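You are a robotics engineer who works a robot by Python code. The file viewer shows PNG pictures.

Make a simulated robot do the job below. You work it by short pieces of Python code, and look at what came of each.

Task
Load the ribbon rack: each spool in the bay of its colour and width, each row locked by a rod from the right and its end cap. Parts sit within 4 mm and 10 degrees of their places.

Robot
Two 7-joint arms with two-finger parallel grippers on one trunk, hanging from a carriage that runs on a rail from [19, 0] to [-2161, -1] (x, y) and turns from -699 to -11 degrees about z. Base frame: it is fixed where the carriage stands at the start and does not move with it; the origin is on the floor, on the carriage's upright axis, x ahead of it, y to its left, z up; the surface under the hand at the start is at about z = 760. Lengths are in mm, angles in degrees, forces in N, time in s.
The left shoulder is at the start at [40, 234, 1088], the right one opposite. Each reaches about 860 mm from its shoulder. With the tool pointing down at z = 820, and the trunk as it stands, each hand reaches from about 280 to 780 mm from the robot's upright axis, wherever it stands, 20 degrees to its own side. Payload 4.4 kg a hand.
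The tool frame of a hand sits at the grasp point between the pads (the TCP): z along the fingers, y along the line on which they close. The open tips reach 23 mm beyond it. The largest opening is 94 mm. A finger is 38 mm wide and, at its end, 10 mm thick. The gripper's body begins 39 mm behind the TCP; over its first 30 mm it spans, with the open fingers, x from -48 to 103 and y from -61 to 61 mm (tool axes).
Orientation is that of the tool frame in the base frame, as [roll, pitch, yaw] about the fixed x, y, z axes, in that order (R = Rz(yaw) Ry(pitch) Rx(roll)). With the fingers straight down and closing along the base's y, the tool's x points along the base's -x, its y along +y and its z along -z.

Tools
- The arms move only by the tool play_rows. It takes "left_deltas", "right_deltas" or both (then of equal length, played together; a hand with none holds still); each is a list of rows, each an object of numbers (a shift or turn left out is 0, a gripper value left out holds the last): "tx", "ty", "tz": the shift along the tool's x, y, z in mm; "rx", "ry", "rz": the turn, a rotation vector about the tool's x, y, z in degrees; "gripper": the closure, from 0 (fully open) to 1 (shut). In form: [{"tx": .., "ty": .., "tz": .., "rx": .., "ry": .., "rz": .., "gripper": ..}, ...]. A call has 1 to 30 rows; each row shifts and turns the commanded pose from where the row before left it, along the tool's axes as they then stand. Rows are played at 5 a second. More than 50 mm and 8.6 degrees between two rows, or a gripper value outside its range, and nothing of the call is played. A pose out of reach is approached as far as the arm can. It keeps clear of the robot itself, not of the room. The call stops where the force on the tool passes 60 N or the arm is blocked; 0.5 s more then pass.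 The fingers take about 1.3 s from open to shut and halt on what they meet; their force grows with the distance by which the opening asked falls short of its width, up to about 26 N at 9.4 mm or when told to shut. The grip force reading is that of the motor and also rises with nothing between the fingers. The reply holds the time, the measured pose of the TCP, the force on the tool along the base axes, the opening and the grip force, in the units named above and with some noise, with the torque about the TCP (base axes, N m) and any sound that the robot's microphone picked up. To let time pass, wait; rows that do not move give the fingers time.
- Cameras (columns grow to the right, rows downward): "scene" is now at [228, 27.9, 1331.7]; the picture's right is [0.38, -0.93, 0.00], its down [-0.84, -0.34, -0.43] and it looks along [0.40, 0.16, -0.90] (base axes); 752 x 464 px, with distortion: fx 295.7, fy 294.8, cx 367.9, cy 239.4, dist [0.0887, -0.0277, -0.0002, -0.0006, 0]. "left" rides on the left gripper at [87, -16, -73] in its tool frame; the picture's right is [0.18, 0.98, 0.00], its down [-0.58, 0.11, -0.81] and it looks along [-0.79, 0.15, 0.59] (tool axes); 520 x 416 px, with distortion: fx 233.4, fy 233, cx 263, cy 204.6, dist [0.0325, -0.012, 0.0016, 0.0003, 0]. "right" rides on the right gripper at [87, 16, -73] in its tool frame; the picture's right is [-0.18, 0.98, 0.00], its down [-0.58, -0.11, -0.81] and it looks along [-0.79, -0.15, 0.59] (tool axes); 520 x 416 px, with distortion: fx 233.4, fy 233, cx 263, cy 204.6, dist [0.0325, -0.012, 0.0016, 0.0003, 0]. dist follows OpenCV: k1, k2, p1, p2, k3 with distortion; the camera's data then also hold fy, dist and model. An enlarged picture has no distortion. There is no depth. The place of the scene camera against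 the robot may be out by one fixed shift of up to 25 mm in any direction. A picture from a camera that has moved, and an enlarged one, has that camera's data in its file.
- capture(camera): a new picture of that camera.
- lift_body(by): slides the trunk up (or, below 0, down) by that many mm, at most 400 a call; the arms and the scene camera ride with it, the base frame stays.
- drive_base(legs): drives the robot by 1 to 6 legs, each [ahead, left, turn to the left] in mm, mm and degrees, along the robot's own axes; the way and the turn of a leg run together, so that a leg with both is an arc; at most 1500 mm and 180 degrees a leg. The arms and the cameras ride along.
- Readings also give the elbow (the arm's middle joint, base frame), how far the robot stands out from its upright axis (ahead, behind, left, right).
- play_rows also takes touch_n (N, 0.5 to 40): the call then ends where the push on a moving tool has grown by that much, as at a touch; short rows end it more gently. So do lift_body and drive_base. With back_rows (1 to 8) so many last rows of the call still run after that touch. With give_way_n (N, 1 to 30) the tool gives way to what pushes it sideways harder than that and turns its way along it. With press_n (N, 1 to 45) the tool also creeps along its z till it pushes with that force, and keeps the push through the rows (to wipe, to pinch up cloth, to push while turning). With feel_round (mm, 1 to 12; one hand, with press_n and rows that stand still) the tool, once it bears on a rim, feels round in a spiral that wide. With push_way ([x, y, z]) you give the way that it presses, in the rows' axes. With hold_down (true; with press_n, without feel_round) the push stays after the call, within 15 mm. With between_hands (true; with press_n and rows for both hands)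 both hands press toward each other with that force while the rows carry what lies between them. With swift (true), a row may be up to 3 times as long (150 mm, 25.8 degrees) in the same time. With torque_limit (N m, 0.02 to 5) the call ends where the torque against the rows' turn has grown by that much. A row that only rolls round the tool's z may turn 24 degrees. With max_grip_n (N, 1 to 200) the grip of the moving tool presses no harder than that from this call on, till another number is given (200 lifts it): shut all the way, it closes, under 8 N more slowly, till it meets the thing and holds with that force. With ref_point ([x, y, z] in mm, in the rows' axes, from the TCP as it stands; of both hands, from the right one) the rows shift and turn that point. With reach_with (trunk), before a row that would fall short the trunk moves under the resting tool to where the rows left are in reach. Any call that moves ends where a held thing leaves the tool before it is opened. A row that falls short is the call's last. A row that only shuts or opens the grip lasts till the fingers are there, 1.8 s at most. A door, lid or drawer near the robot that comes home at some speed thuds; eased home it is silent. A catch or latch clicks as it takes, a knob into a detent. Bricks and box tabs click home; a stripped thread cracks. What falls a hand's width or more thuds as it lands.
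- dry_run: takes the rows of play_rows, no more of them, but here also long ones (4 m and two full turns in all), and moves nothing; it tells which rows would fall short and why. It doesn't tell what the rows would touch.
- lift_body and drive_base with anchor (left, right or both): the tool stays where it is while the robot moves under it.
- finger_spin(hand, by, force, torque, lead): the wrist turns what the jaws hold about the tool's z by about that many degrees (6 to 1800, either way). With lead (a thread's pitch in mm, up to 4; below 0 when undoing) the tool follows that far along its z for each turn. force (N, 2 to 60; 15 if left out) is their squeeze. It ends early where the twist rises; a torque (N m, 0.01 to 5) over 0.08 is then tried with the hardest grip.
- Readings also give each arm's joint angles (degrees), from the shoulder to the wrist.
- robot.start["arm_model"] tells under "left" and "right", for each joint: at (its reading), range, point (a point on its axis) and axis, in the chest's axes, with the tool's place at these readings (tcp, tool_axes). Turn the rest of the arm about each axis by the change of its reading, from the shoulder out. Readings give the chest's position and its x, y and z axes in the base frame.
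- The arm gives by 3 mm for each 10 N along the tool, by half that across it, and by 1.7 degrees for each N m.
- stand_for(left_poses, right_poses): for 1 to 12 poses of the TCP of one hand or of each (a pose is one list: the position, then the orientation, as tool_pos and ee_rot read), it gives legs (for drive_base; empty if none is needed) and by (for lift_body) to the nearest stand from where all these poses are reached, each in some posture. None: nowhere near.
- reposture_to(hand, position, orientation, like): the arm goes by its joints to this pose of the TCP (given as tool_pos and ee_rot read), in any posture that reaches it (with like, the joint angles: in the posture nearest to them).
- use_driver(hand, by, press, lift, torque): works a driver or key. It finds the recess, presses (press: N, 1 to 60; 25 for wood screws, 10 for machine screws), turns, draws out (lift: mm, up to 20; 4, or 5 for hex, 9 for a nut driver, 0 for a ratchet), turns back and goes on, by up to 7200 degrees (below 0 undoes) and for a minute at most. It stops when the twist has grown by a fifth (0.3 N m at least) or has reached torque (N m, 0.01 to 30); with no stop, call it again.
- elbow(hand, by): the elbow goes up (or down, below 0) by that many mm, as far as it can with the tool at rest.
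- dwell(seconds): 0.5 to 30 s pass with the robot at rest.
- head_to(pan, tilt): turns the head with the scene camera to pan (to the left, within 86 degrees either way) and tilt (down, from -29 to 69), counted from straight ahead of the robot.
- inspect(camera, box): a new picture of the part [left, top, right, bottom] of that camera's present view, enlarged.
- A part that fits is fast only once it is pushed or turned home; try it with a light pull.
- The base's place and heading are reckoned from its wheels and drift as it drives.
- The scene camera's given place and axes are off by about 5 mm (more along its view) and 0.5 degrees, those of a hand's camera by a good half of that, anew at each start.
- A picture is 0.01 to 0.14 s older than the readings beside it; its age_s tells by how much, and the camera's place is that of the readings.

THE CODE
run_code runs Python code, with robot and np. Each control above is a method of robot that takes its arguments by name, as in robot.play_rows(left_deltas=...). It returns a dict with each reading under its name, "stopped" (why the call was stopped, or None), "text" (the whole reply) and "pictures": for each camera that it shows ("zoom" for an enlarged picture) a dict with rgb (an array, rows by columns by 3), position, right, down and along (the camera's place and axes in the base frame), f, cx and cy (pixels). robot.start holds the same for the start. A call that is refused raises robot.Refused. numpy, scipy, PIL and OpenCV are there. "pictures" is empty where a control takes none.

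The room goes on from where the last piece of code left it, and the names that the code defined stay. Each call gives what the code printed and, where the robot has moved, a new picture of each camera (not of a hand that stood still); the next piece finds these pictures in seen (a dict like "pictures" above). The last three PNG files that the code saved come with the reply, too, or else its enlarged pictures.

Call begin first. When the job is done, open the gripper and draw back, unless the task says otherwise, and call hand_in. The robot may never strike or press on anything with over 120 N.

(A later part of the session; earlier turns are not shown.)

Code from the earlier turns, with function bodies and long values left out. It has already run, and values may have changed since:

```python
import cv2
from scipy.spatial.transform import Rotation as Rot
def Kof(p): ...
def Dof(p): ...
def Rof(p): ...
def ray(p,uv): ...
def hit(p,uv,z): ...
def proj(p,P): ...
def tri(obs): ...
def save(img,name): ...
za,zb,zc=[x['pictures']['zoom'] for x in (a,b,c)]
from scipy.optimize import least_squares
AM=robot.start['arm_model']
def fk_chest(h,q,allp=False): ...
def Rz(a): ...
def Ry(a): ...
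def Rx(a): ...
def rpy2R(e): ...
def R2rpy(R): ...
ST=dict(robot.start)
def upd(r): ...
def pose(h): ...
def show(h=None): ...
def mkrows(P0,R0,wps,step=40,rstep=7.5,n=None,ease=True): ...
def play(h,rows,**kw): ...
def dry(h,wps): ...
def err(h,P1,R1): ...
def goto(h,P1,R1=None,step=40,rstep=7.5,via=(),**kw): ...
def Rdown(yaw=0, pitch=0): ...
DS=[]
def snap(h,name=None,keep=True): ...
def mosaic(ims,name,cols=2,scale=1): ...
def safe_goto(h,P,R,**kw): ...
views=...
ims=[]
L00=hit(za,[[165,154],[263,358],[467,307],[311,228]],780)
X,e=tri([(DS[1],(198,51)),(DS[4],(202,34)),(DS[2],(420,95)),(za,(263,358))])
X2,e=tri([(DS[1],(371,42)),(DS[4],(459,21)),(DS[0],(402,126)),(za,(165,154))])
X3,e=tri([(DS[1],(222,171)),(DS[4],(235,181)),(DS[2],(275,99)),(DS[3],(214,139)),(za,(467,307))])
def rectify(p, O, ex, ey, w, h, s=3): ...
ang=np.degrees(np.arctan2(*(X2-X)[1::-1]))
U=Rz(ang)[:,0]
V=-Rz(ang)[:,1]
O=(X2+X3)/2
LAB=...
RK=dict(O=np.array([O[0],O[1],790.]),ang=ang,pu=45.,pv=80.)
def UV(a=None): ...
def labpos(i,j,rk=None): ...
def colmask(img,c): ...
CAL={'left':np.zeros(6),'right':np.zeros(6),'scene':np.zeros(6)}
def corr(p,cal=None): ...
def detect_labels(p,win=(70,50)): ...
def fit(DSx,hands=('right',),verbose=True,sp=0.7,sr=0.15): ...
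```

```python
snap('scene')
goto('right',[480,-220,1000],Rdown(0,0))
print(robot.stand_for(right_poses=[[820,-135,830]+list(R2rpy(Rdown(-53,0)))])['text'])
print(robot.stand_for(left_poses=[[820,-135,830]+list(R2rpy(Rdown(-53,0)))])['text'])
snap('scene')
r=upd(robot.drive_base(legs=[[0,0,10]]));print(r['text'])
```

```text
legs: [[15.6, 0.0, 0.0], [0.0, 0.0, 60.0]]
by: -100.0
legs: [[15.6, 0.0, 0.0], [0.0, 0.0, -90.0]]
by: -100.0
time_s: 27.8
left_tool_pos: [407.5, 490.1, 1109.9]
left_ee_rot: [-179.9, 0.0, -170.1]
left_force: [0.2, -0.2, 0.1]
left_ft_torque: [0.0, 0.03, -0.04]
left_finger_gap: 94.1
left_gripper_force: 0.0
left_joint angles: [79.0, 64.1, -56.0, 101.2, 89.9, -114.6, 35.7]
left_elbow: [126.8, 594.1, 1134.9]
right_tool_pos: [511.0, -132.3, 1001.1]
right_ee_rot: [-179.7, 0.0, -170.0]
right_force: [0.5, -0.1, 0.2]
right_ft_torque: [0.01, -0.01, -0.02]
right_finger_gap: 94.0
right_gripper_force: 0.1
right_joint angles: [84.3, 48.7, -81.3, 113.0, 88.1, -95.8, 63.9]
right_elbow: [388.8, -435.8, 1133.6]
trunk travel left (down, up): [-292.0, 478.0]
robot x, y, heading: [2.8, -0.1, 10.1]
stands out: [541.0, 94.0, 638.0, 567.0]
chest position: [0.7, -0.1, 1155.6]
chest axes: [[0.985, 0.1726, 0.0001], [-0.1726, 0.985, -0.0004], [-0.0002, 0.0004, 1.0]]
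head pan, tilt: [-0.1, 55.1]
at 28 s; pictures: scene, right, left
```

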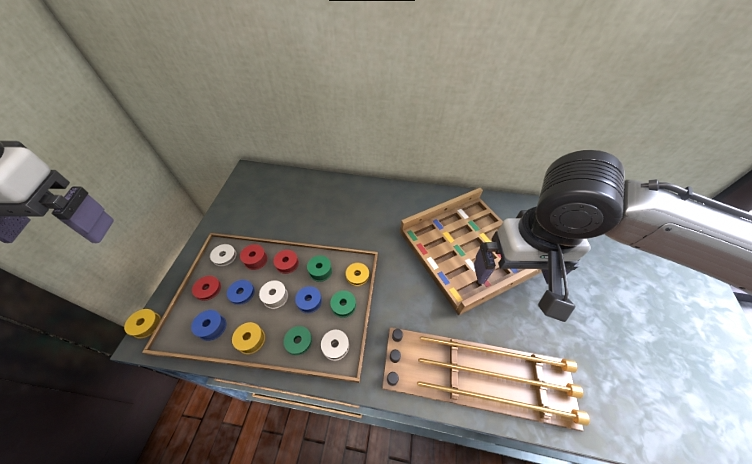

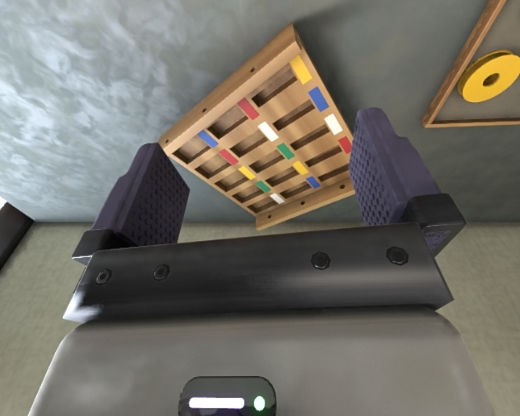

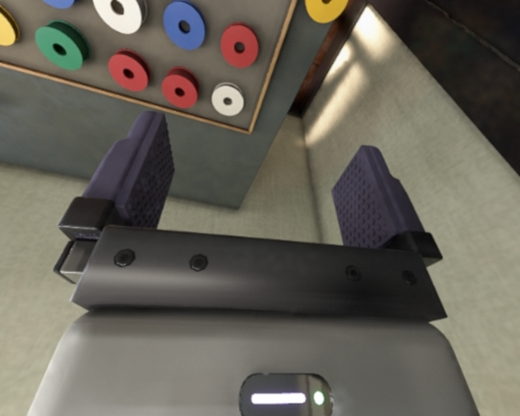

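```python
def chest_of(x,hd,z): return np.array([x,0,z]),Rz(hd)
def chest_now(): return np.array(ST['chest position']),np.array(ST['chest axes']).T
def ik(h,P,R,ch=None,q0=None,w=0.02,marg=3):
    C,Rc=ch or chest_now();Pl=Rc.T@(np.array(P)-C);Rl=Rc.T@R
    q0=np.array(ST[h+'_joint angles'] if q0 is None else q0,float);rg=np.array(AM[h]['range'],float)+[marg,-marg]
    def f(q):
        p,r=fk_chest(h,q);return np.r_[p-Pl,np.degrees(Rot.from_matrix(r@Rl.T).as_rotvec())*3,w*(q-q0)]
    s=least_squares(f,np.clip(q0,rg[:,0]+.01,rg[:,1]-.01),bounds=(rg[:,0],rg[:,1]),max_nfev=60)
    return s.x,np.linalg.norm(s.fun[:6])
def wristdist(h,P,R,ch):
    C,Rc=ch;S=C+Rc@np.array([40,234.3 if h=='left' else -234.3,0]);return np.linalg.norm(np.array(P)-162*R[:,2]-S)
def bay(i,j):
    U,V=UV();return labpos(i,j)+38*V
for hd in(15,20,25,30,35,40):
    ch=chest_of(18,hd,1050)
    print(hd,[round(wristdist('right',bay(2,j)+[0,0,50],Rdown(-53,p),ch)) for j in(0,4) for p in(0,15)],[round(wristdist('left',np.r_[s,785],Rdown(0,0),ch)) for s in[(565,470),(580,400),(570,135),(380,555),(400,150)]])
U,V=UV()
ch=chest_of(18,27,1050)
for i,j in[(2,0),(2,4),(0,0),(0,4)]:
    q,e=ik('right',bay(i,j)+[0,0,50],Rdown(-53,0),ch);print(i,j,q,e)
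```

```text
15 [709, 690, 558, 532] [624, 615, 592, 509, 426]
20 [690, 670, 540, 514] [643, 635, 611, 527, 445]
25 [672, 651, 523, 497] [664, 656, 630, 545, 463]
30 [654, 633, 509, 481] [684, 676, 649, 564, 481]
35 [638, 616, 495, 467] [705, 697, 666, 584, 499]
40 [623, 601, 484, 455] [725, 717, 683, 604, 515]
2 0 [ 81.5   44.42 -81.95  48.37  84.08 -87.53  83.66] 0.014888267293583984
2 4 [ 77.45  76.9  -83.74  95.72  86.58 -84.35  98.84] 0.005846022251050333
0 0 [ 79.68  43.1  -81.47  74.92  82.37 -89.43 111.3 ] 0.0071977930534241116
0 4 [ 76.07  69.38 -82.72 116.5   83.06 -87.02 127.  ] 0.011205892824589623
at 28 s; pictures: none, as the robot has not moved
```

```python
r=upd(robot.drive_base(legs=[[0,0,-10],[13,0,0],[0,0,25]]));show()
r=upd(robot.lift_body(by=-70));show()
# from here on keep track of the commanded pose
CMD={h:pose(h) for h in('left','right')}
def resync(h=None):
    for k in([h] if h else('left','right')):CMD[k]=pose(k)
def goto(h,P1,R1=None,step=40,rstep=7.5,via=(),quiet=False,**kw):
    P,R=CMD[h]
    if R1 is None:R1=R
    r=play(h,mkrows(P,R,list(via)+[(P1,R1)],step,rstep),**kw)
    e=err(h,P1,R1)
    CMD[h]=(np.array(P1,float),R1.copy())
    if r['stopped'] or np.linalg.norm(e[0])>5 or np.linalg.norm(e[1])>2: resync(h)
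    if not quiet or r['stopped']: print('  goto',h,'err',e[0],e[1])
    return r
safe_goto('left',[470,330,1000],Rdown(0,-20));show()
```

```text
left [ 284.1  576.8 1110. ] [-180.     0.  -155.5] F [ 0.1 -0.1 -0.3] gap 94.1 gf 0.0 q [  79.   64.  -56.  101.   90. -115.   36.]
right [ 540.4    0.3 1002.3] [-179.7    0.  -155.3] F [-1.2  1.2  0. ] gap 94.0 gf 0.1 q [ 84.  49. -81. 113.  88. -96.  64.]
base [12.0, 2.7, 24.7] chest [13.4, -0.0, 1154.6] t 30.6 stopped None
left [ 283.6  577.7 1040.2] [ 179.9    0.  -155.4] F [0.  0.3 0.1] gap 94.1 gf 0.0 q [  78.   64.  -55.  101.   90. -115.   36.]
right [540.9   1.8 931. ] [-179.7    0.  -155.3] F [-0.1  0.3  0.6] gap 94.0 gf 0.0 q [ 84.  49. -81. 113.  88. -96.  64.]
base [12.0, 2.6, 24.7] chest [12.9, 0.1, 1086.9] t 32.0 stopped None
  goto left err [-0.3  2.1  0.7] [ 0.   0.1 -0. ]
left [470.3 327.9 999.3] [-180.   -19.9 -180. ] F [-0.2 -0.6 -0.5] gap 94.1 gf 0.1 q [ 103.   20. -101.   78.  114. -104.   32.]
right [541.5   1.2 932.3] [-179.7    0.  -155.3] F [ 1.   0.3 -0.6] gap 94.0 gf 0.0 q [ 84.  49. -81. 113.  88. -96.  64.]
base [12.0, 2.6, 24.7] chest [12.9, -0.4, 1087.6] t 34.1 stopped None
at 34 s; pictures: scene, right, left
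```

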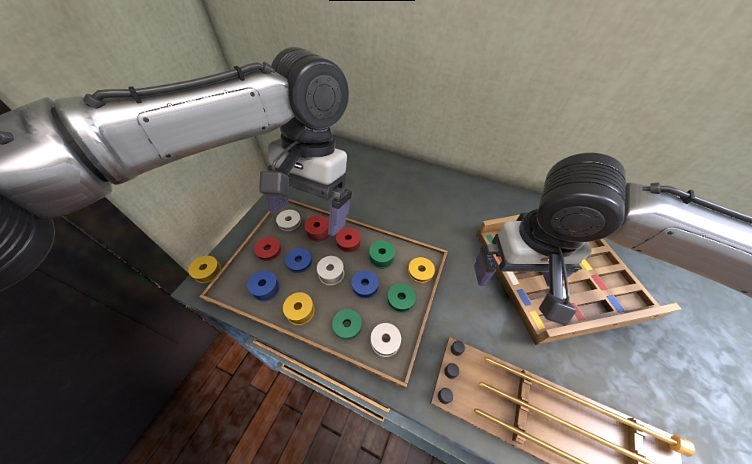

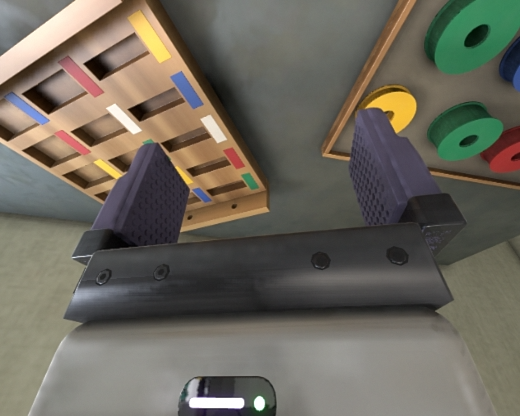

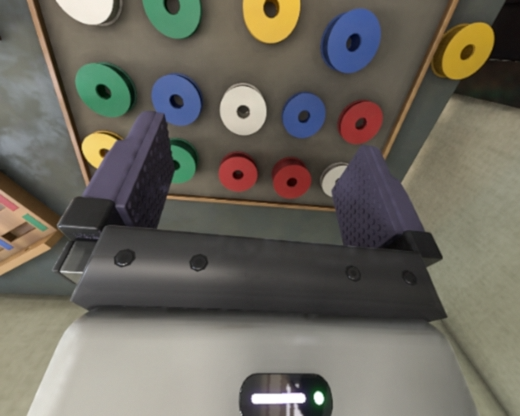

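```python
DS_old=list(DS);DS.clear()
views=[([640,-50,930],Rdown(-53,-10)),([670,-110,980],Rdown(-53,-30)),([700,-130,900],Rdown(-53,-20)),([680,-10,930],Rdown(-100,-5)),([660,-200,960],Rdown(37,-25)),([590,-210,880],Rdown(37,12)),([660,-260,920],Rdown(75,-5)),([600,-110,960],Rdown(-10,0)@Rx(20)),([600,-130,1020],Rdown(-10,-10)@Rx(-15)),([590,-30,880],Rdown(-53,10))]
ims=[]
for P,R in views:
    if safe_goto('right',P,R): ims.append(snap('right')['rgb'])
mosaic(ims,'m.png',4,0.8);show()
```

```text
goto right err [-0.1 -0.5  0.3] [-0.06  0.08  0.02]
  goto right err [-0.4  1.5  0.2] [-0.02  0.2  -0.  ]
  goto right err [ 1.3  0.  -0.1] [-0.14  0.01 -0.17]
  goto right err [ 0.8  0.6 -0.6] [0.03 0.2  0.02]
  goto right err [-1.2  1.   0.1] [0.34 0.   0.07]
  goto right err [1.1 2.1 0. ] [0.02 0.14 0.12]
  goto right err [ 0.7  1.4 -1.6] [-0.29  0.08 -0.1 ]
  goto right err [-0.1  1.6 -0.4] [0.13 0.18 0.2 ]
  goto right err [ 0.  -0.1 -1.4] [0.03 0.2  0.1 ]
  goto right err [-0.8  2.6  0.2] [0.26 0.32 0.38]
left [469.4 329.  999.5] [-179.9  -20.   179.9] F [-0.3 -0.3  0.8] gap 94.1 gf 0.0 q [ 103.   21. -101.   78.  114. -103.   32.]
right [590.7 -32.7 880. ] [179.7  10.3 126.8] F [ 0.3  0.5 -0.9] gap 94.0 gf 0.1 q [  96.   48. -105.  107.   83.  -86.  137.]
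base [11.9, 2.6, 24.7] chest [12.1, -0.1, 1088.0] t 58.8 stopped None
at 59 s; pictures: scene, right, m.png
```

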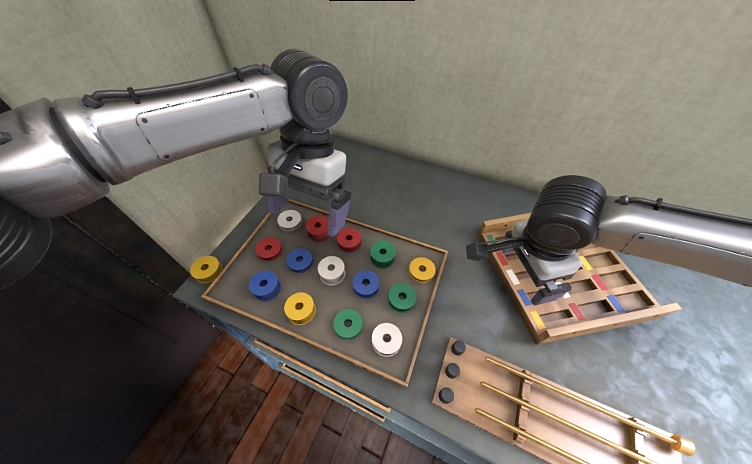

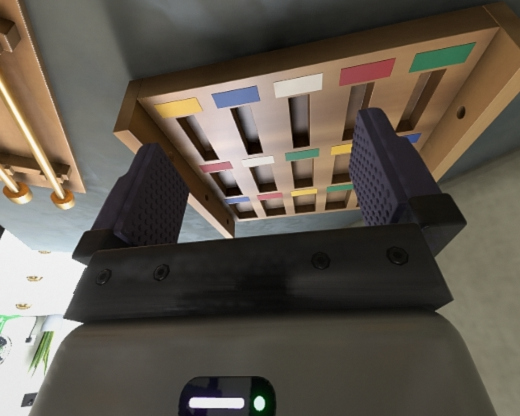

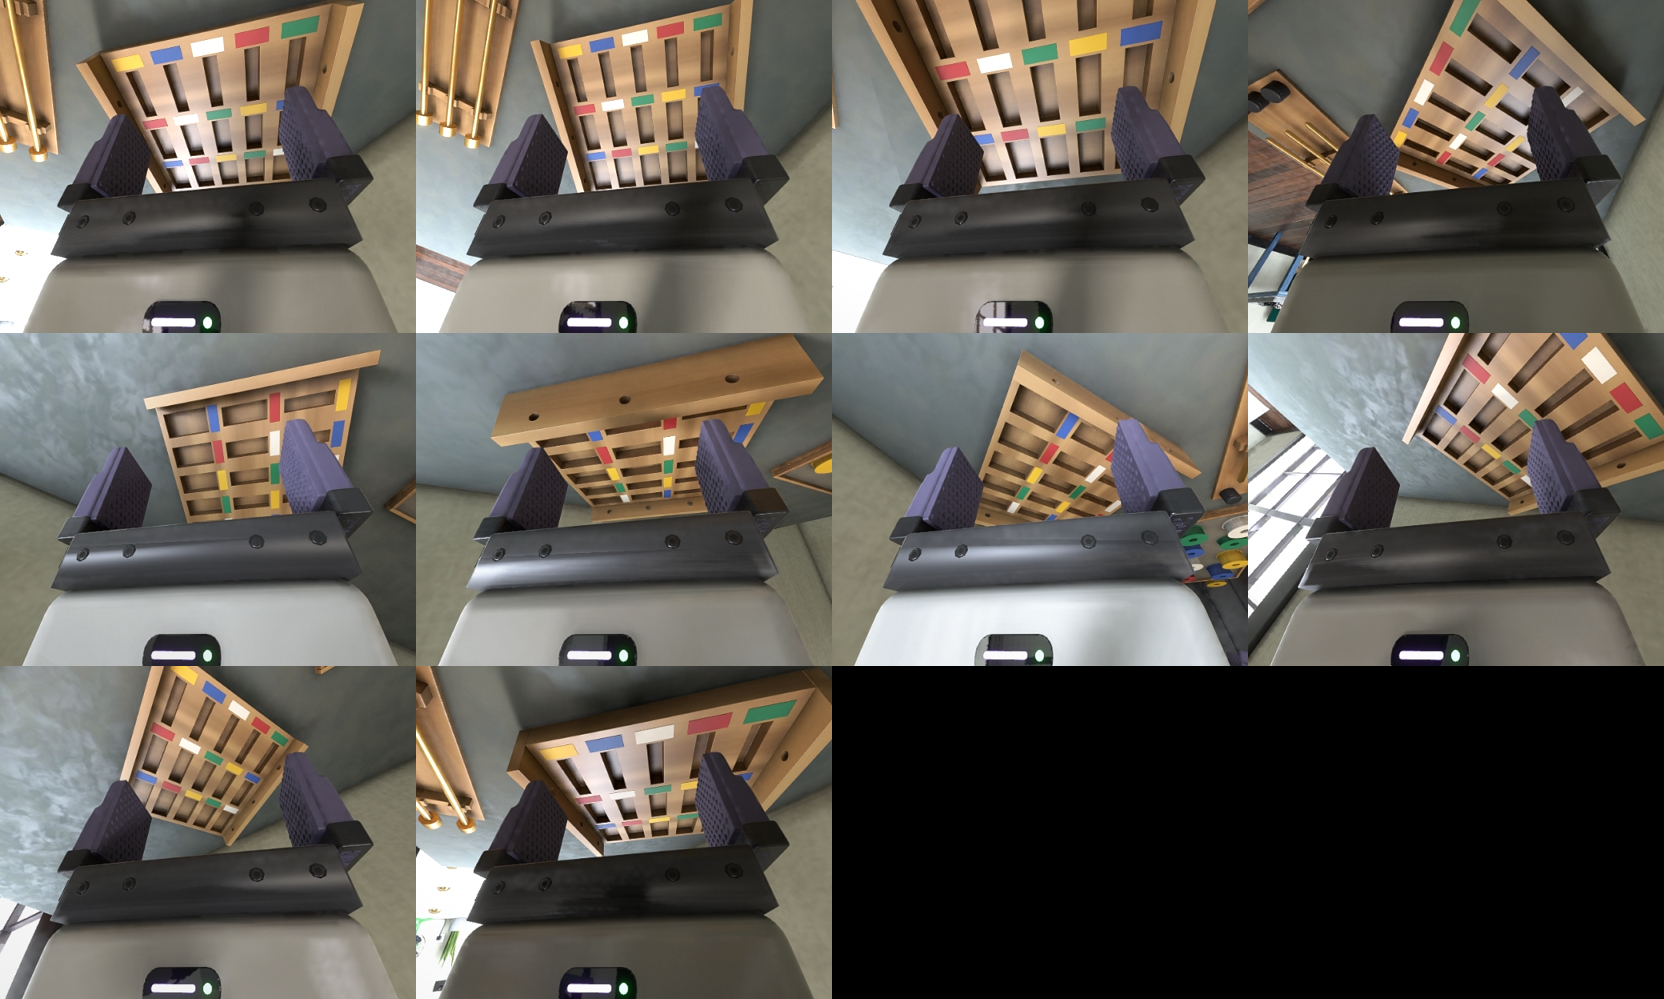

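```python
for it in range(2):
    for p in DS: p['lab']=detect_labels(p)
    print([len(p['lab']) for p in DS])
    rk,cal=fit(DS,verbose=it==1);RK.update(rk);CAL.update(cal)
U,V=UV();Z=np.array([0,0,1.])
def grid(img,s,d=10,col=(0,255,255),alpha=0.35):
    g=img.copy();H,W=img.shape[:2]
    for k in range(-60,61):
        x=int(round((W-1)/2+k*d*s));y=int(round((H-1)/2+k*d*s))
        if 0<=x<W: cv2.line(g,(x,0),(x,H),(255,0,255) if k%5==0 else col,1)
        if 0<=y<H: cv2.line(g,(0,y),(W,y),(255,0,255) if k%5==0 else col,1)
    return cv2.addWeighted(g,alpha,img,1-alpha,0)
mosaic([grid(rectify(corr(DS[k]),RK['O']+30*V,-U,-V,280,280,3),3) for k in(1,4)],'m.png',2)
```

```text
[12, 13, 8, 12, 10, 7, 6, 9, 13, 8]
[12, 13, 8, 12, 10, 7, 7, 9, 13, 8]
{'O': array([673.1 , -96.79, 786.26]), 'ang': np.float64(37.1285367814241), 'pu': np.float64(46.21241666990204), 'pv': np.float64(80.37511225221242)} {'right': array([ 2.37,  1.4 ,  1.79, -0.06, -0.06,  0.11])} rms 0.7380840759850802
sd [0.44 0.47 1.12 0.22 0.25 0.43 0.82 0.92 1.59 0.08 0.17 0.16]
[[ 0.14  0.25  0.12 -0.06  0.02 -0.01]
 [-0.05 -0.51 -0.22  0.06 -0.03 -0.01]
 [-0.11  0.03 -0.03  0.01  0.04 -0.05]
 [ 0.11  0.31  1.11 -0.02 -0.13  0.05]
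 [-0.03 -0.02 -0.11 -0.01 -0.04 -0.04]
 [ 0.67  0.36 -0.71 -0.07 -0.11 -0.  ]
 [-0.22 -0.05  0.04 -0.05 -0.03 -0.04]
 [-0.48  0.56 -0.05 -0.06 -0.08  0.02]
 [-0.22 -0.15  0.4   0.   -0.01  0.  ]
 [ 0.23 -0.88 -0.37  0.13 -0.01  0.05]]
at 59 s; pictures: m.png
```

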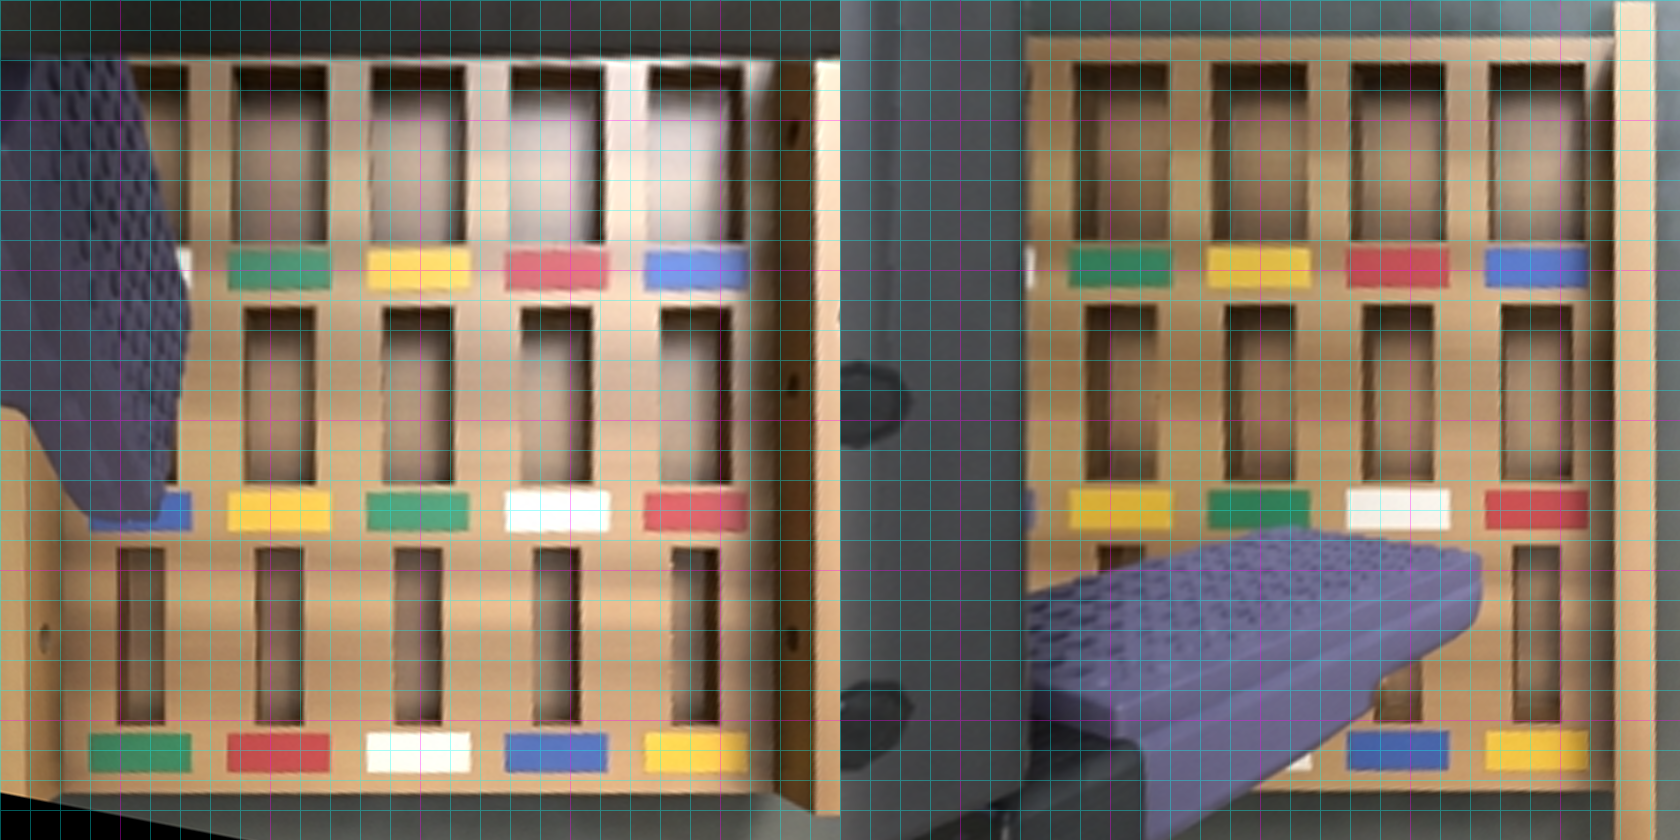

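```python
def rp(u,v,z): 
    U,V=UV();P=RK['O']+u*U+v*V;P[2]=z;return P
def torack(P):
    U,V=UV();d=np.array(P)-RK['O'];return np.stack([d@U,d@V,np.array(P)[...,2]],-1)
ims=[grid(rectify(corr(DS[k]),rp(-130,38,790),-V,-Z,280,80,5),5) for k in(5,)]+[grid(rectify(corr(DS_old[3]),rp(-130,38,790),-V,-Z,280,80,5),5)]+[grid(rectify(corr(DS[k]),rp(118,38,790),-V,-Z,280,80,5),5) for k in(5,)]
mosaic(ims,'m.png',1)
```

```text
at 59 s; pictures: m.png
```

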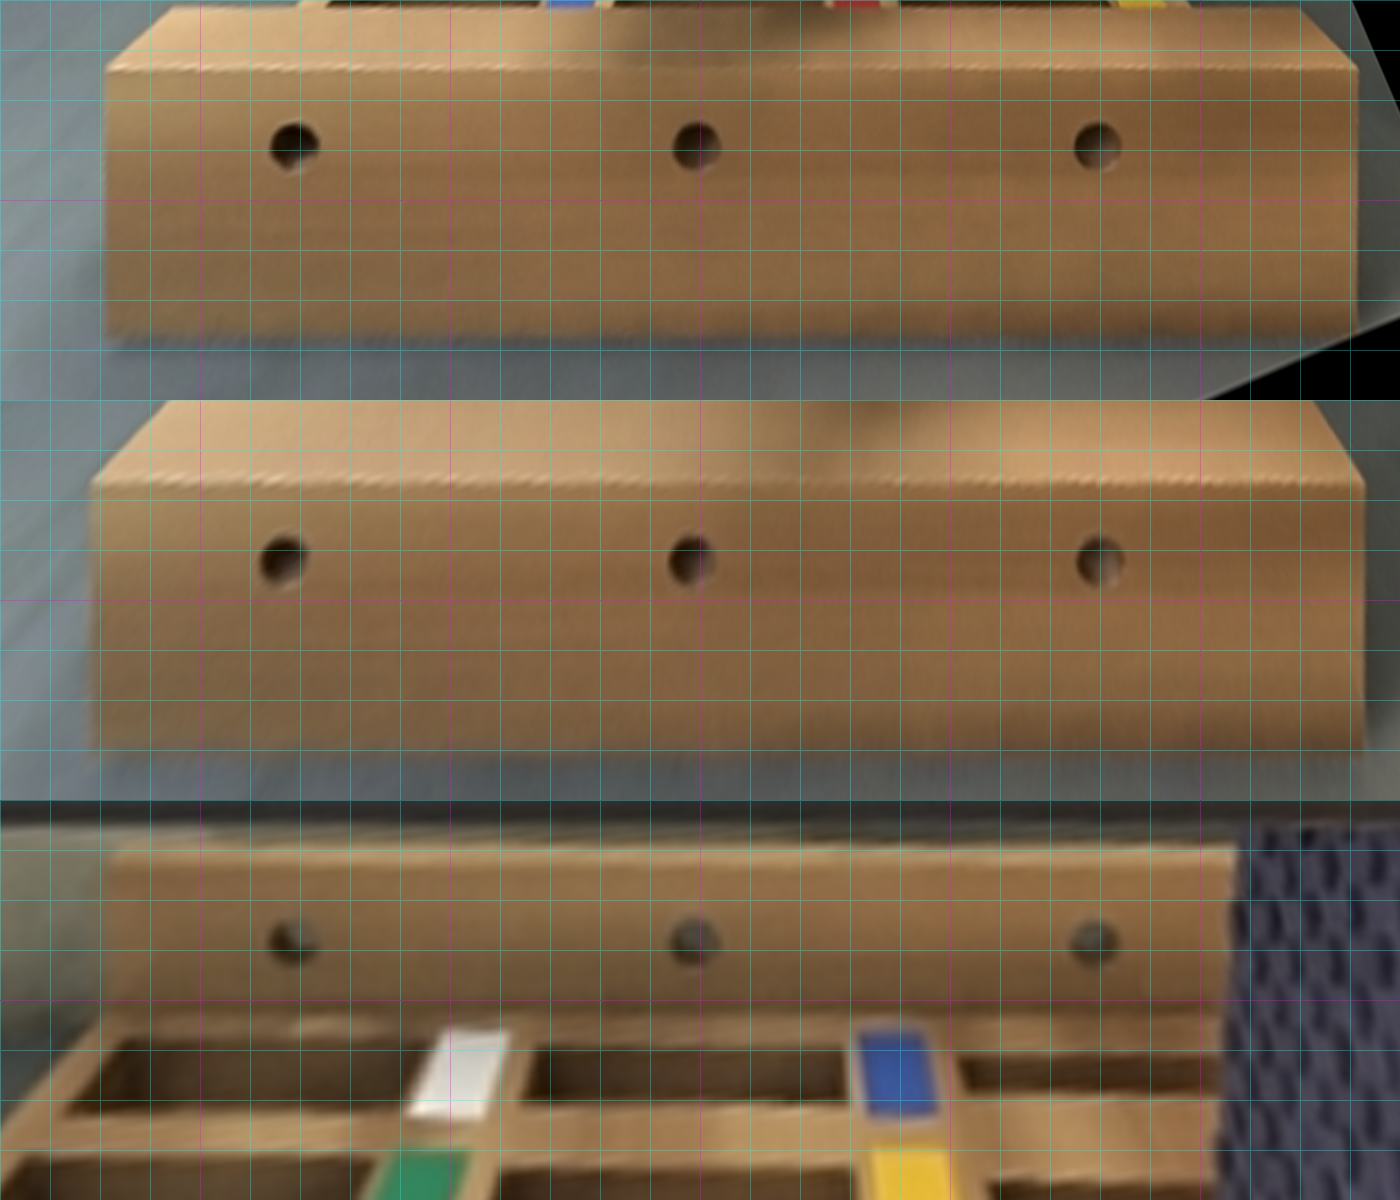

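```python
DB=[]
views=[([440,-10,890],Rdown(0,-30)),([440,-30,870],Rdown(-80,-25)),([420,-20,860],Rdown(70,-5)),([420,-160,900],Rdown(0,-30)),([420,-300,890],Rdown(0,-30)),([410,-320,880],Rdown(80,-10)),([400,-230,870],Rdown(-60,-10))]
ims=[]
goto('right',[560,-30,930],Rdown(-30,0))
for P,R in views:
    if safe_goto('right',P,R): DB.append(snap('right',keep=False));ims.append(DB[-1]['rgb'])
mosaic(ims,'m.png',3);show()
```

```text
goto right err [-0.2  0.7  0.7] [-0.3   0.29 -0.2 ]
  goto right err [ 1.6  0.7 -0.9] [ 0.17  0.4  -0.3 ]
  goto right err [ 0.1  1.4 -0.7] [-0.1  -0.02  0.3 ]
  goto right err [-0.6  0.9  0.3] [0.26 0.12 0.18]
  goto right err [ 0.5  1.5 -1.5] [-0.  -0.   0.4]
  goto right err [ 0.1  1.3 -1. ] [-0.09  0.1   0.25]
  goto right err [ 1.8 -0.1  0.8] [ 0.15  0.27 -0.05]
  goto right err [-3.1 -0.5 -0.1] [ 0.01 -0.22  0.27]
left [469.3 329.  999.5] [-179.9  -20.   179.9] F [-0.1  0.2  0.2] gap 94.1 gf 0.0 q [ 104.   20. -101.   78.  115. -104.   32.]
right [ 401.2 -231.1  869.8] [-179.8  -10.1  119.8] F [-0.6 -0.4 -0.2] gap 94.0 gf 0.1 q [ 67.  99. -80. 144.  90. -73. 129.]
base [11.9, 2.6, 24.7] chest [13.1, 0.8, 1078.5] t 83.4 stopped None
at 83 s; pictures: scene, right, m.png
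```

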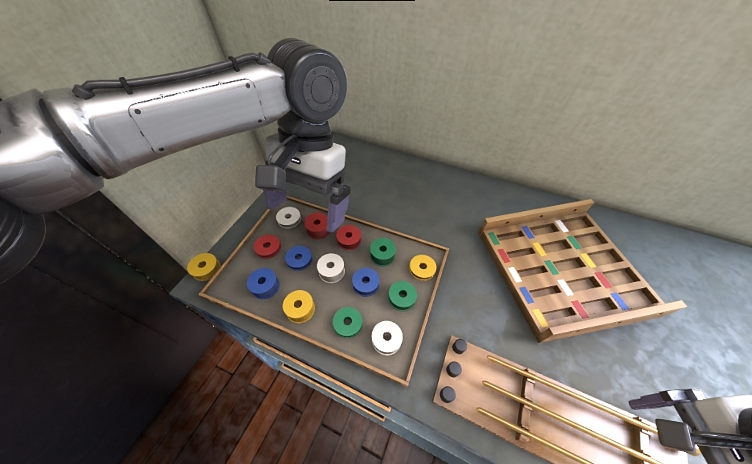

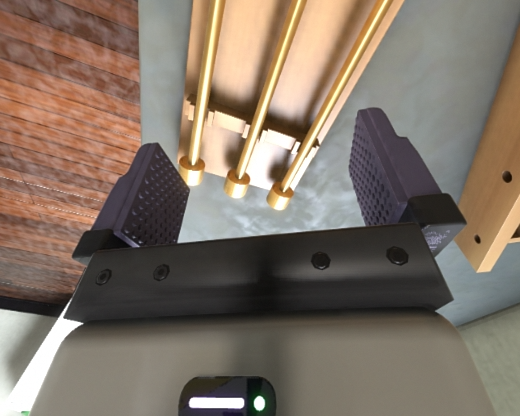

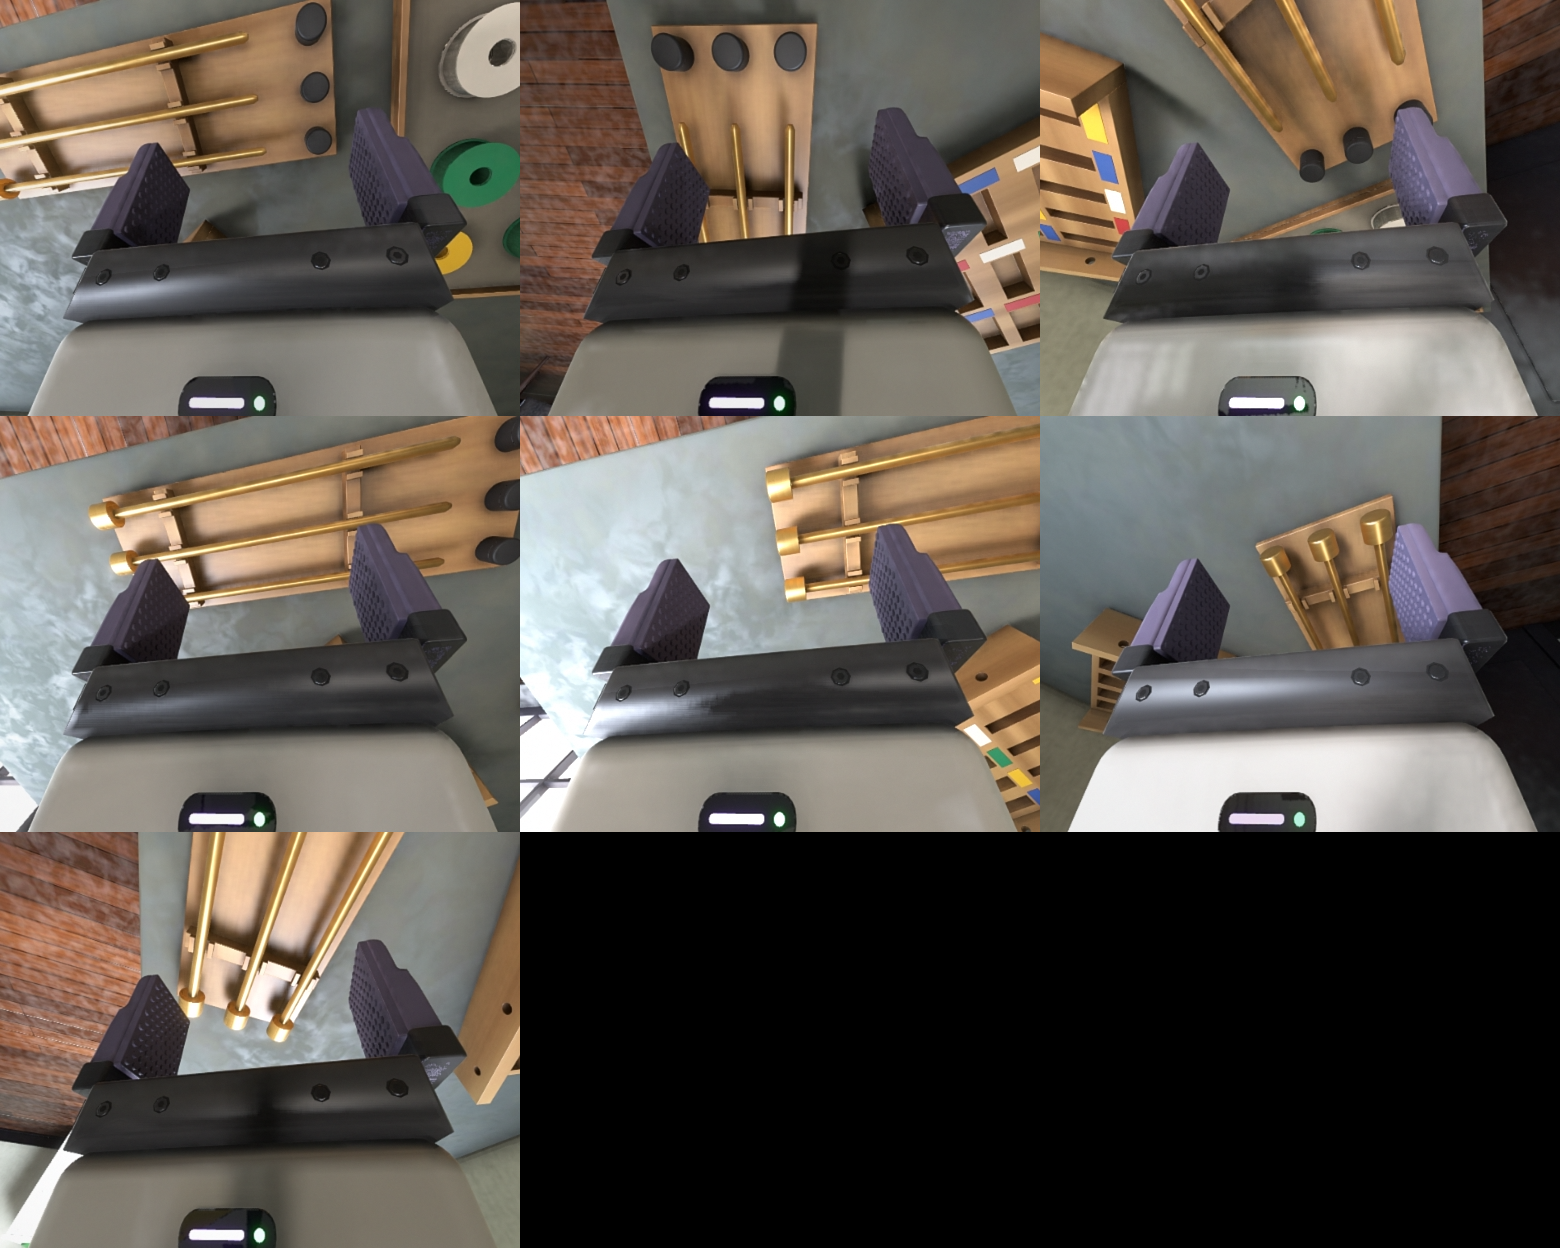

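```python
goto('right',[560,-150,950],Rdown(0,0))
DL=[]
views=[([470,320,1000],Rdown(0,-30)),([470,200,930],Rdown(0,-30)),([460,440,930],Rdown(0,-30)),([440,450,930],Rdown(-70,-10)),([480,180,930],Rdown(70,-10)),([380,470,900],Rdown(60,-20)),([380,300,900],Rdown(10,0)),([500,120,950],Rdown(-40,0))]
ims=[]
for P,R in views[:-1]:
    if safe_goto('left',P,R): DL.append(snap('left',keep=False));ims.append(DL[-1]['rgb'])
mosaic(ims,'m.png',3);show()
```

```text
goto right err [ 0.2 -0.2 -0.2] [ 0.1 -0.   0.1]
  goto left err [ 0.4  0.2 -0.8] [ 0.26  0.2  -0.05]
  goto left err [ 0.4  1.  -0.1] [ 0.17  0.2  -0.1 ]
  goto left err [ 1.   0.9 -0.7] [ 0.35  0.3  -0.1 ]
  goto left err [ 0.8  0.6 -0.3] [-0.13  0.37  0.27]
  goto left err [1.1 0.7 0. ] [-0.  -0.  -0.2]
  goto left err [-0.7  1.8 -0.8] [0.45 0.17 0.06]
  goto left err [-0.2 -0.1 -1.3] [ 0.23 -0.16  0.1 ]
left [380.2 300.6 901.4] [-179.8   -0.2 -170. ] F [-0.6  0.4 -0.1] gap 94.1 gf 0.1 q [ 108.   32. -116.  114.   98.  -69.   62.]
right [ 558.9 -151.6  950.9] [-180.     0.1  179.8] F [-0.3 -0.2  0.1] gap 94.0 gf 0.1 q [ 78.  70. -71. 118.  90. -99.  72.]
base [12.0, 2.6, 24.7] chest [12.2, -0.0, 1082.5] t 104.0 stopped None
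at 104 s; pictures: scene, right, left, m.png
```

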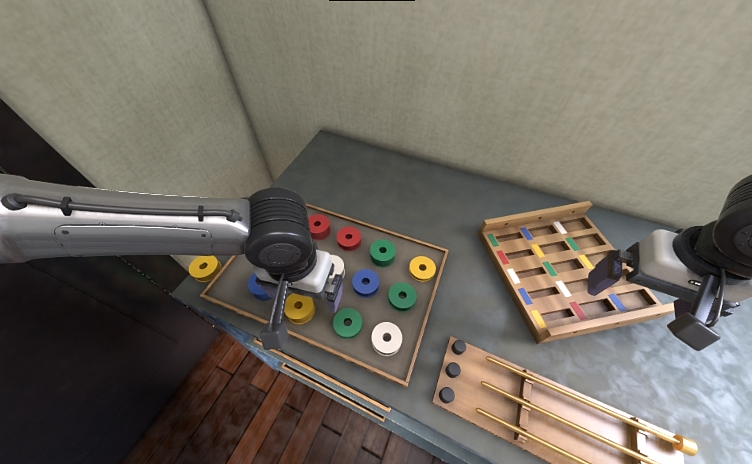

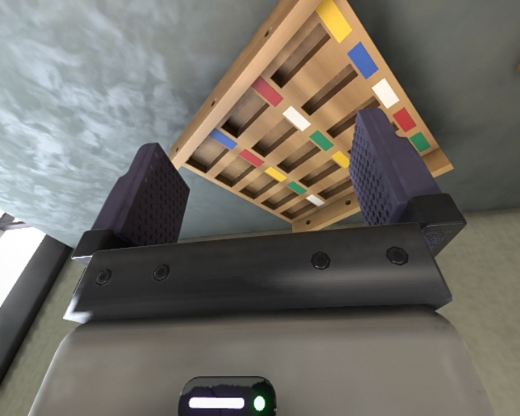

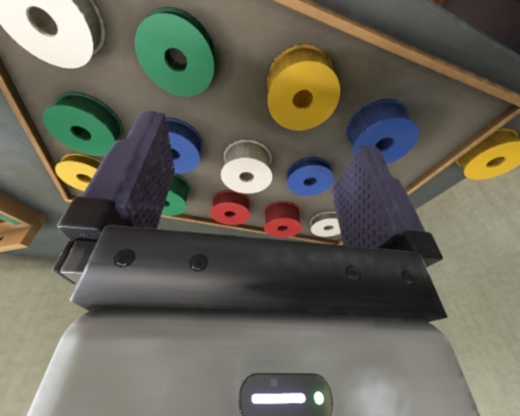

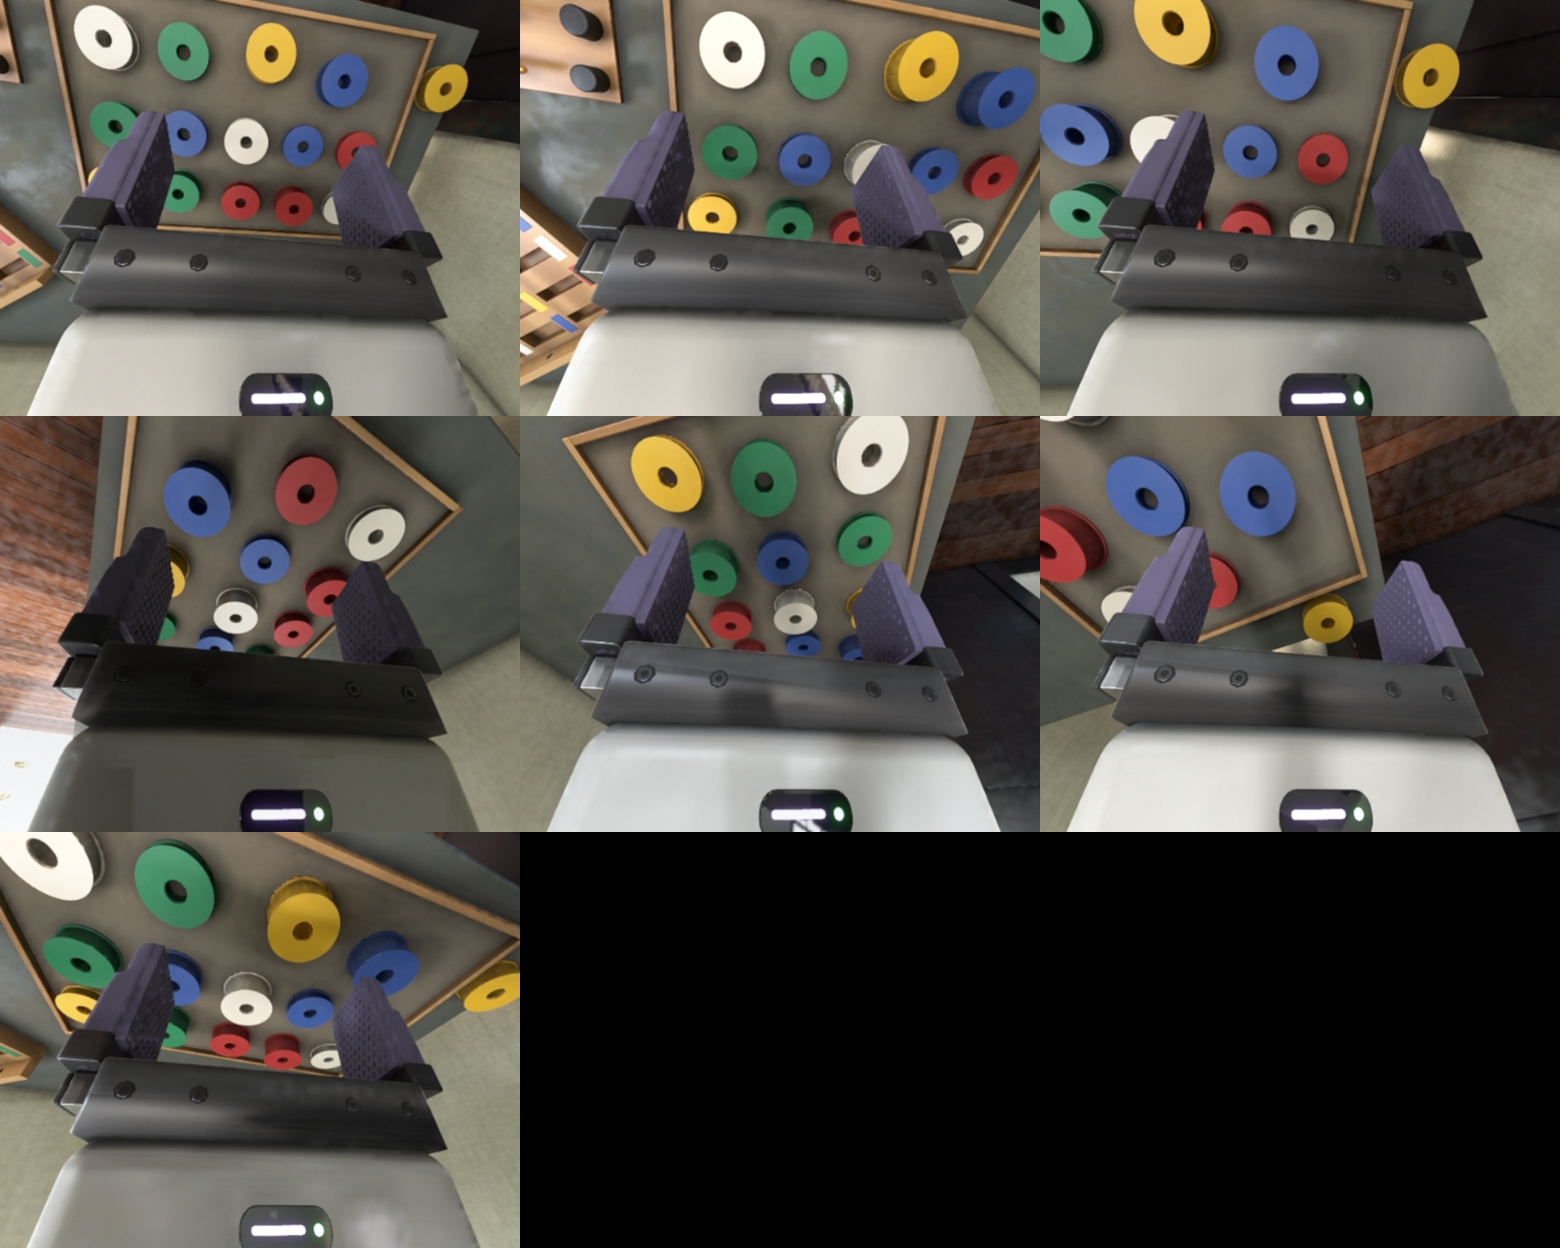

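```python
from scipy import ndimage as ndi
S0=hit(zc,[[118,201],[303,87],[368,97],[443,124],[521,152],[611,189],[257,154],[330,177],[401,193],[481,223],[564,250],[248,232],[330,278],[442,312],[526,339]],785)+[-5,5,0]
SC=['yellow','white','red','red','green','yellow','red','blue','white','blue','green','blue','yellow','green','white']
SP=S0.copy()
EX=np.array([1.,0,0]);EY=np.array([0,1.,0])
def find_circle(pc,C,ex,ey,r,search=14,s=3,sign=1,minq=0.0):
    w=2*(r+search+3);img=rectify(pc,C,ex,ey,w,w,s).astype(np.float32)
    g=np.log(img.sum(2)/3+10)
    gx=ndi.gaussian_filter(g,1.5,order=(0,1));gy=ndi.gaussian_filter(g,1.5,order=(1,0))
    th=np.linspace(0,2*np.pi,40,endpoint=False);c=(img.shape[0]-1)/2
    off=np.arange(-search,search+.01,1/s);A,B=np.meshgrid(off,off)
    X=c+s*(A[...,None]+r*np.cos(th));Y=c+s*(B[...,None]+r*np.sin(th))
    d=sign*(ndi.map_coordinates(gx,[Y,X],order=1)*np.cos(th)+ndi.map_coordinates(gy,[Y,X],order=1)*np.sin(th))
    sc=np.mean(np.sign(d)*np.sqrt(np.abs(d)),-1);k=np.unravel_index(np.argmax(sc),sc.shape)
    return C+A[k]*np.array(ex)+B[k]*np.array(ey),sc[k],np.mean(d[k]>0.004)
def own_mask(h):
    m=np.zeros((416,520),np.uint8)
    if h=='left': poly=[(0,416),(50,260),(62,205),(140,108),(168,110),(178,160),(162,225),(335,240),(330,180),(365,143),(385,148),(445,235),(520,416)]
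    else: poly=[(0,416),(68,255),(100,195),(143,140),(162,142),(193,190),(180,238),(365,222),(346,155),(355,105),(388,108),(470,205),(520,416)]
    cv2.fillPoly(m,[np.array(poly,np.int32)],1);return m
MASK={h:own_mask(h) for h in('left','right')}
def visible(pc,P):
    c=(np.array(P).reshape(-1,3)-pc['position'])@Rof(pc).T
    if (c[:,2]<10).any() or (np.hypot(c[:,0],c[:,1])/c[:,2]>1.5).any():return False
    uv=proj(pc,P);H,W=pc['rgb'].shape[:2]
    if (uv<2).any() or (uv[:,0]>W-3).any() or (uv[:,1]>H-3).any():return False
    return pc['h'] not in MASK or not MASK[pc['h']][uv[:,1].astype(int),uv[:,0].astype(int)].any()
def ring(C,r,ex=EX,ey=EY,n=12):
    th=np.linspace(0,2*np.pi,n,endpoint=False);return np.array(C)+r*(np.cos(th)[:,None]*ex+np.sin(th)[:,None]*ey)
def spool_obs(DL,search):
    obs=[]
    for n,p in enumerate(DL):
        pc=corr(p)
        for k in range(15):
            if not visible(pc,ring(SP[k],10)):continue
            C,sc,fr=find_circle(pc,SP[k],EX,EY,7.3,search)
            if fr>0.85:obs.append((n,k,proj(pc,C)[0]))
    return obs
def fit_sp(DL,obs,h='left',sp=.7,sr=.15):
    def res(x):
        S=x[:45].reshape(15,3);cal=x[45:51];d=x[51:].reshape(-1,6);r=[]
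        for n,p in enumerate(DL):
            o=[t for t in obs if t[0]==n]
            if not o:continue
            q=corr(p,cal);q['position']=q['position']+d[n,:3];q['right'],q['down'],q['along']=Rof(q)@Rot.from_rotvec(np.radians(d[n,3:])).as_matrix()
            r.append(((proj(q,S[[t[1] for t in o]])-np.array([t[2] for t in o]))/.35).ravel())
        return np.concatenate(r+[(d[:,:3]/sp).ravel(),(d[:,3:]/sr).ravel(),cal[:3]/3,cal[3:]/.35,(S-S0).ravel()/30])
    s=least_squares(res,np.r_[SP.ravel(),CAL[h],np.zeros(6*len(DL))],loss='soft_l1',f_scale=2)
    sd=np.sqrt(np.diag(np.linalg.inv(s.jac.T@s.jac)))
    return s.x[:45].reshape(15,3),s.x[45:51],np.sqrt(np.mean(s.fun**2)),sd,s.x[51:].reshape(-1,6)
for search in(16,6):
    obs=spool_obs(DL,search);SP,CAL['left'],rms,sd,d=fit_sp(DL,obs)
print(CAL['left'],sd[45:51],rms);print(d)
for k in range(15):print(k,SC[k],SP[k],sd[3*k:3*k+3],sum(o[1]==k for o in obs))
```

```text
[ 0.4   1.72  0.07 -0.06 -0.05 -0.03] [0.75 1.36 1.55 0.2  0.15 0.17] 0.3049743818762325
[[-0.05  0.07 -0.74 -0.03  0.    0.03]
 [ 0.22 -0.29  0.29  0.05  0.04 -0.03]
 [ 0.06  0.09  0.79 -0.08  0.01 -0.01]
 [ 0.09 -0.06 -0.46 -0.03 -0.02 -0.03]
 [ 0.1   0.15  0.32 -0.02  0.04 -0.04]
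 [-0.13 -0.02 -0.09 -0.01 -0.04  0.01]
 [-0.23 -0.   -0.13  0.04 -0.04  0.11]]
0 yellow [376.7  568.98 783.25] [0.9  1.31 1.99] 4
1 white [564.44 481.69 781.3 ] [17.13  3.25 24.57] 1
2 red [567.66 401.51 796.5 ] [1.18 0.93 2.18] 2
3 red [570.24 321.   789.37] [0.8  0.73 1.81] 4
4 green [571.34 235.53 782.61] [14.39  5.42 25.92] 1
5 yellow [567.05 141.86 783.02] [1.24 0.92 2.46] 2
6 red [473.81 478.36 781.51] [0.72 0.72 1.72] 3
7 blue [476.87 398.04 781.39] [0.63 0.61 1.72] 5
8 white [479.96 317.8  797.73] [0.64 0.63 1.69] 4
9 blue [483.07 237.93 789.26] [0.67 0.68 1.67] 4
10 green [486.   157.81 789.68] [0.78 0.82 1.83] 3
11 blue [391.63 425.94 797.38] [0.62 0.63 1.68] 5
12 yellow [379.24 333.24 797.17] [0.62 0.63 1.62] 4
13 green [392.96 234.44 780.89] [0.7  0.71 1.66] 4
14 white [396.31 154.43 790.65] [0.84 0.83 1.9 ] 3
at 104 s; pictures: none, as the robot has not moved
```

```python
ims=[grid(rectify(corr(DL[n]),SP[k],EX,EY,70,70,6),6) for n,k in[(1,13),(2,11),(4,10)]]
ims+= [grid(rectify(corr(DS[2]),rp(0,38.3+29.5,775),-U,-Z,70,70,6),6),grid(rectify(corr(DS[4]),rp(-46+16,118.3,775),-V,-Z,70,70,6),6),grid(rectify(corr(DL[6]),SP[12]+[-28,0,-15],EY,-Z,70,70,6),6)]
mosaic(ims,'m.png',3)
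DBc=[corr(p) for p in DB]
for o in[[(0,(312,19)),(1,(146,51))],[(0,(315,87)),(1,(207,51)),(2,(319,148))],[(0,(319,140)),(1,(270,53)),(2,(272,171))],
         [(0,(247,37)),(1,(162,123)),(2,(362,64)),(3,(461,23))],[(0,(256,98)),(1,(216,124)),(2,(294,101)),(3,(451,90))],[(0,(265,152)),(1,(271,123)),(2,(242,131)),(3,(444,144))]]:
    print(tri([(DBc[n],uv) for n,uv in o]))
```

```text
(array([355.63,  30.76, 785.81]), [[-0.6, 0.3], [-0.3, -0.8]])
(array([397.58,  30.97, 778.3 ]), [[-0.6, -1.6], [1.8, 0.3], [0.2, 0.7]])
(array([441.09,  30.73, 780.99]), [[-1.2, 0.1], [0.3, -1.6], [0.2, 0.1]])
(array([356.  , -16.66, 786.22]), [[-0.3, -2.7], [-1.2, -0.3], [-1.7, 3.4], [-3.6, 2.6]])
(array([398.73, -16.71, 785.59]), [[0.4, -0.7], [-1.5, -0.1], [-0.6, 2.6], [-3.1, 1.2]])
(array([441.95, -15.57, 784.82]), [[0.9, -2.6], [-1.2, 0.4], [-1.1, 2.4], [-2.7, 2.0]])
at 104 s; pictures: m.png
```

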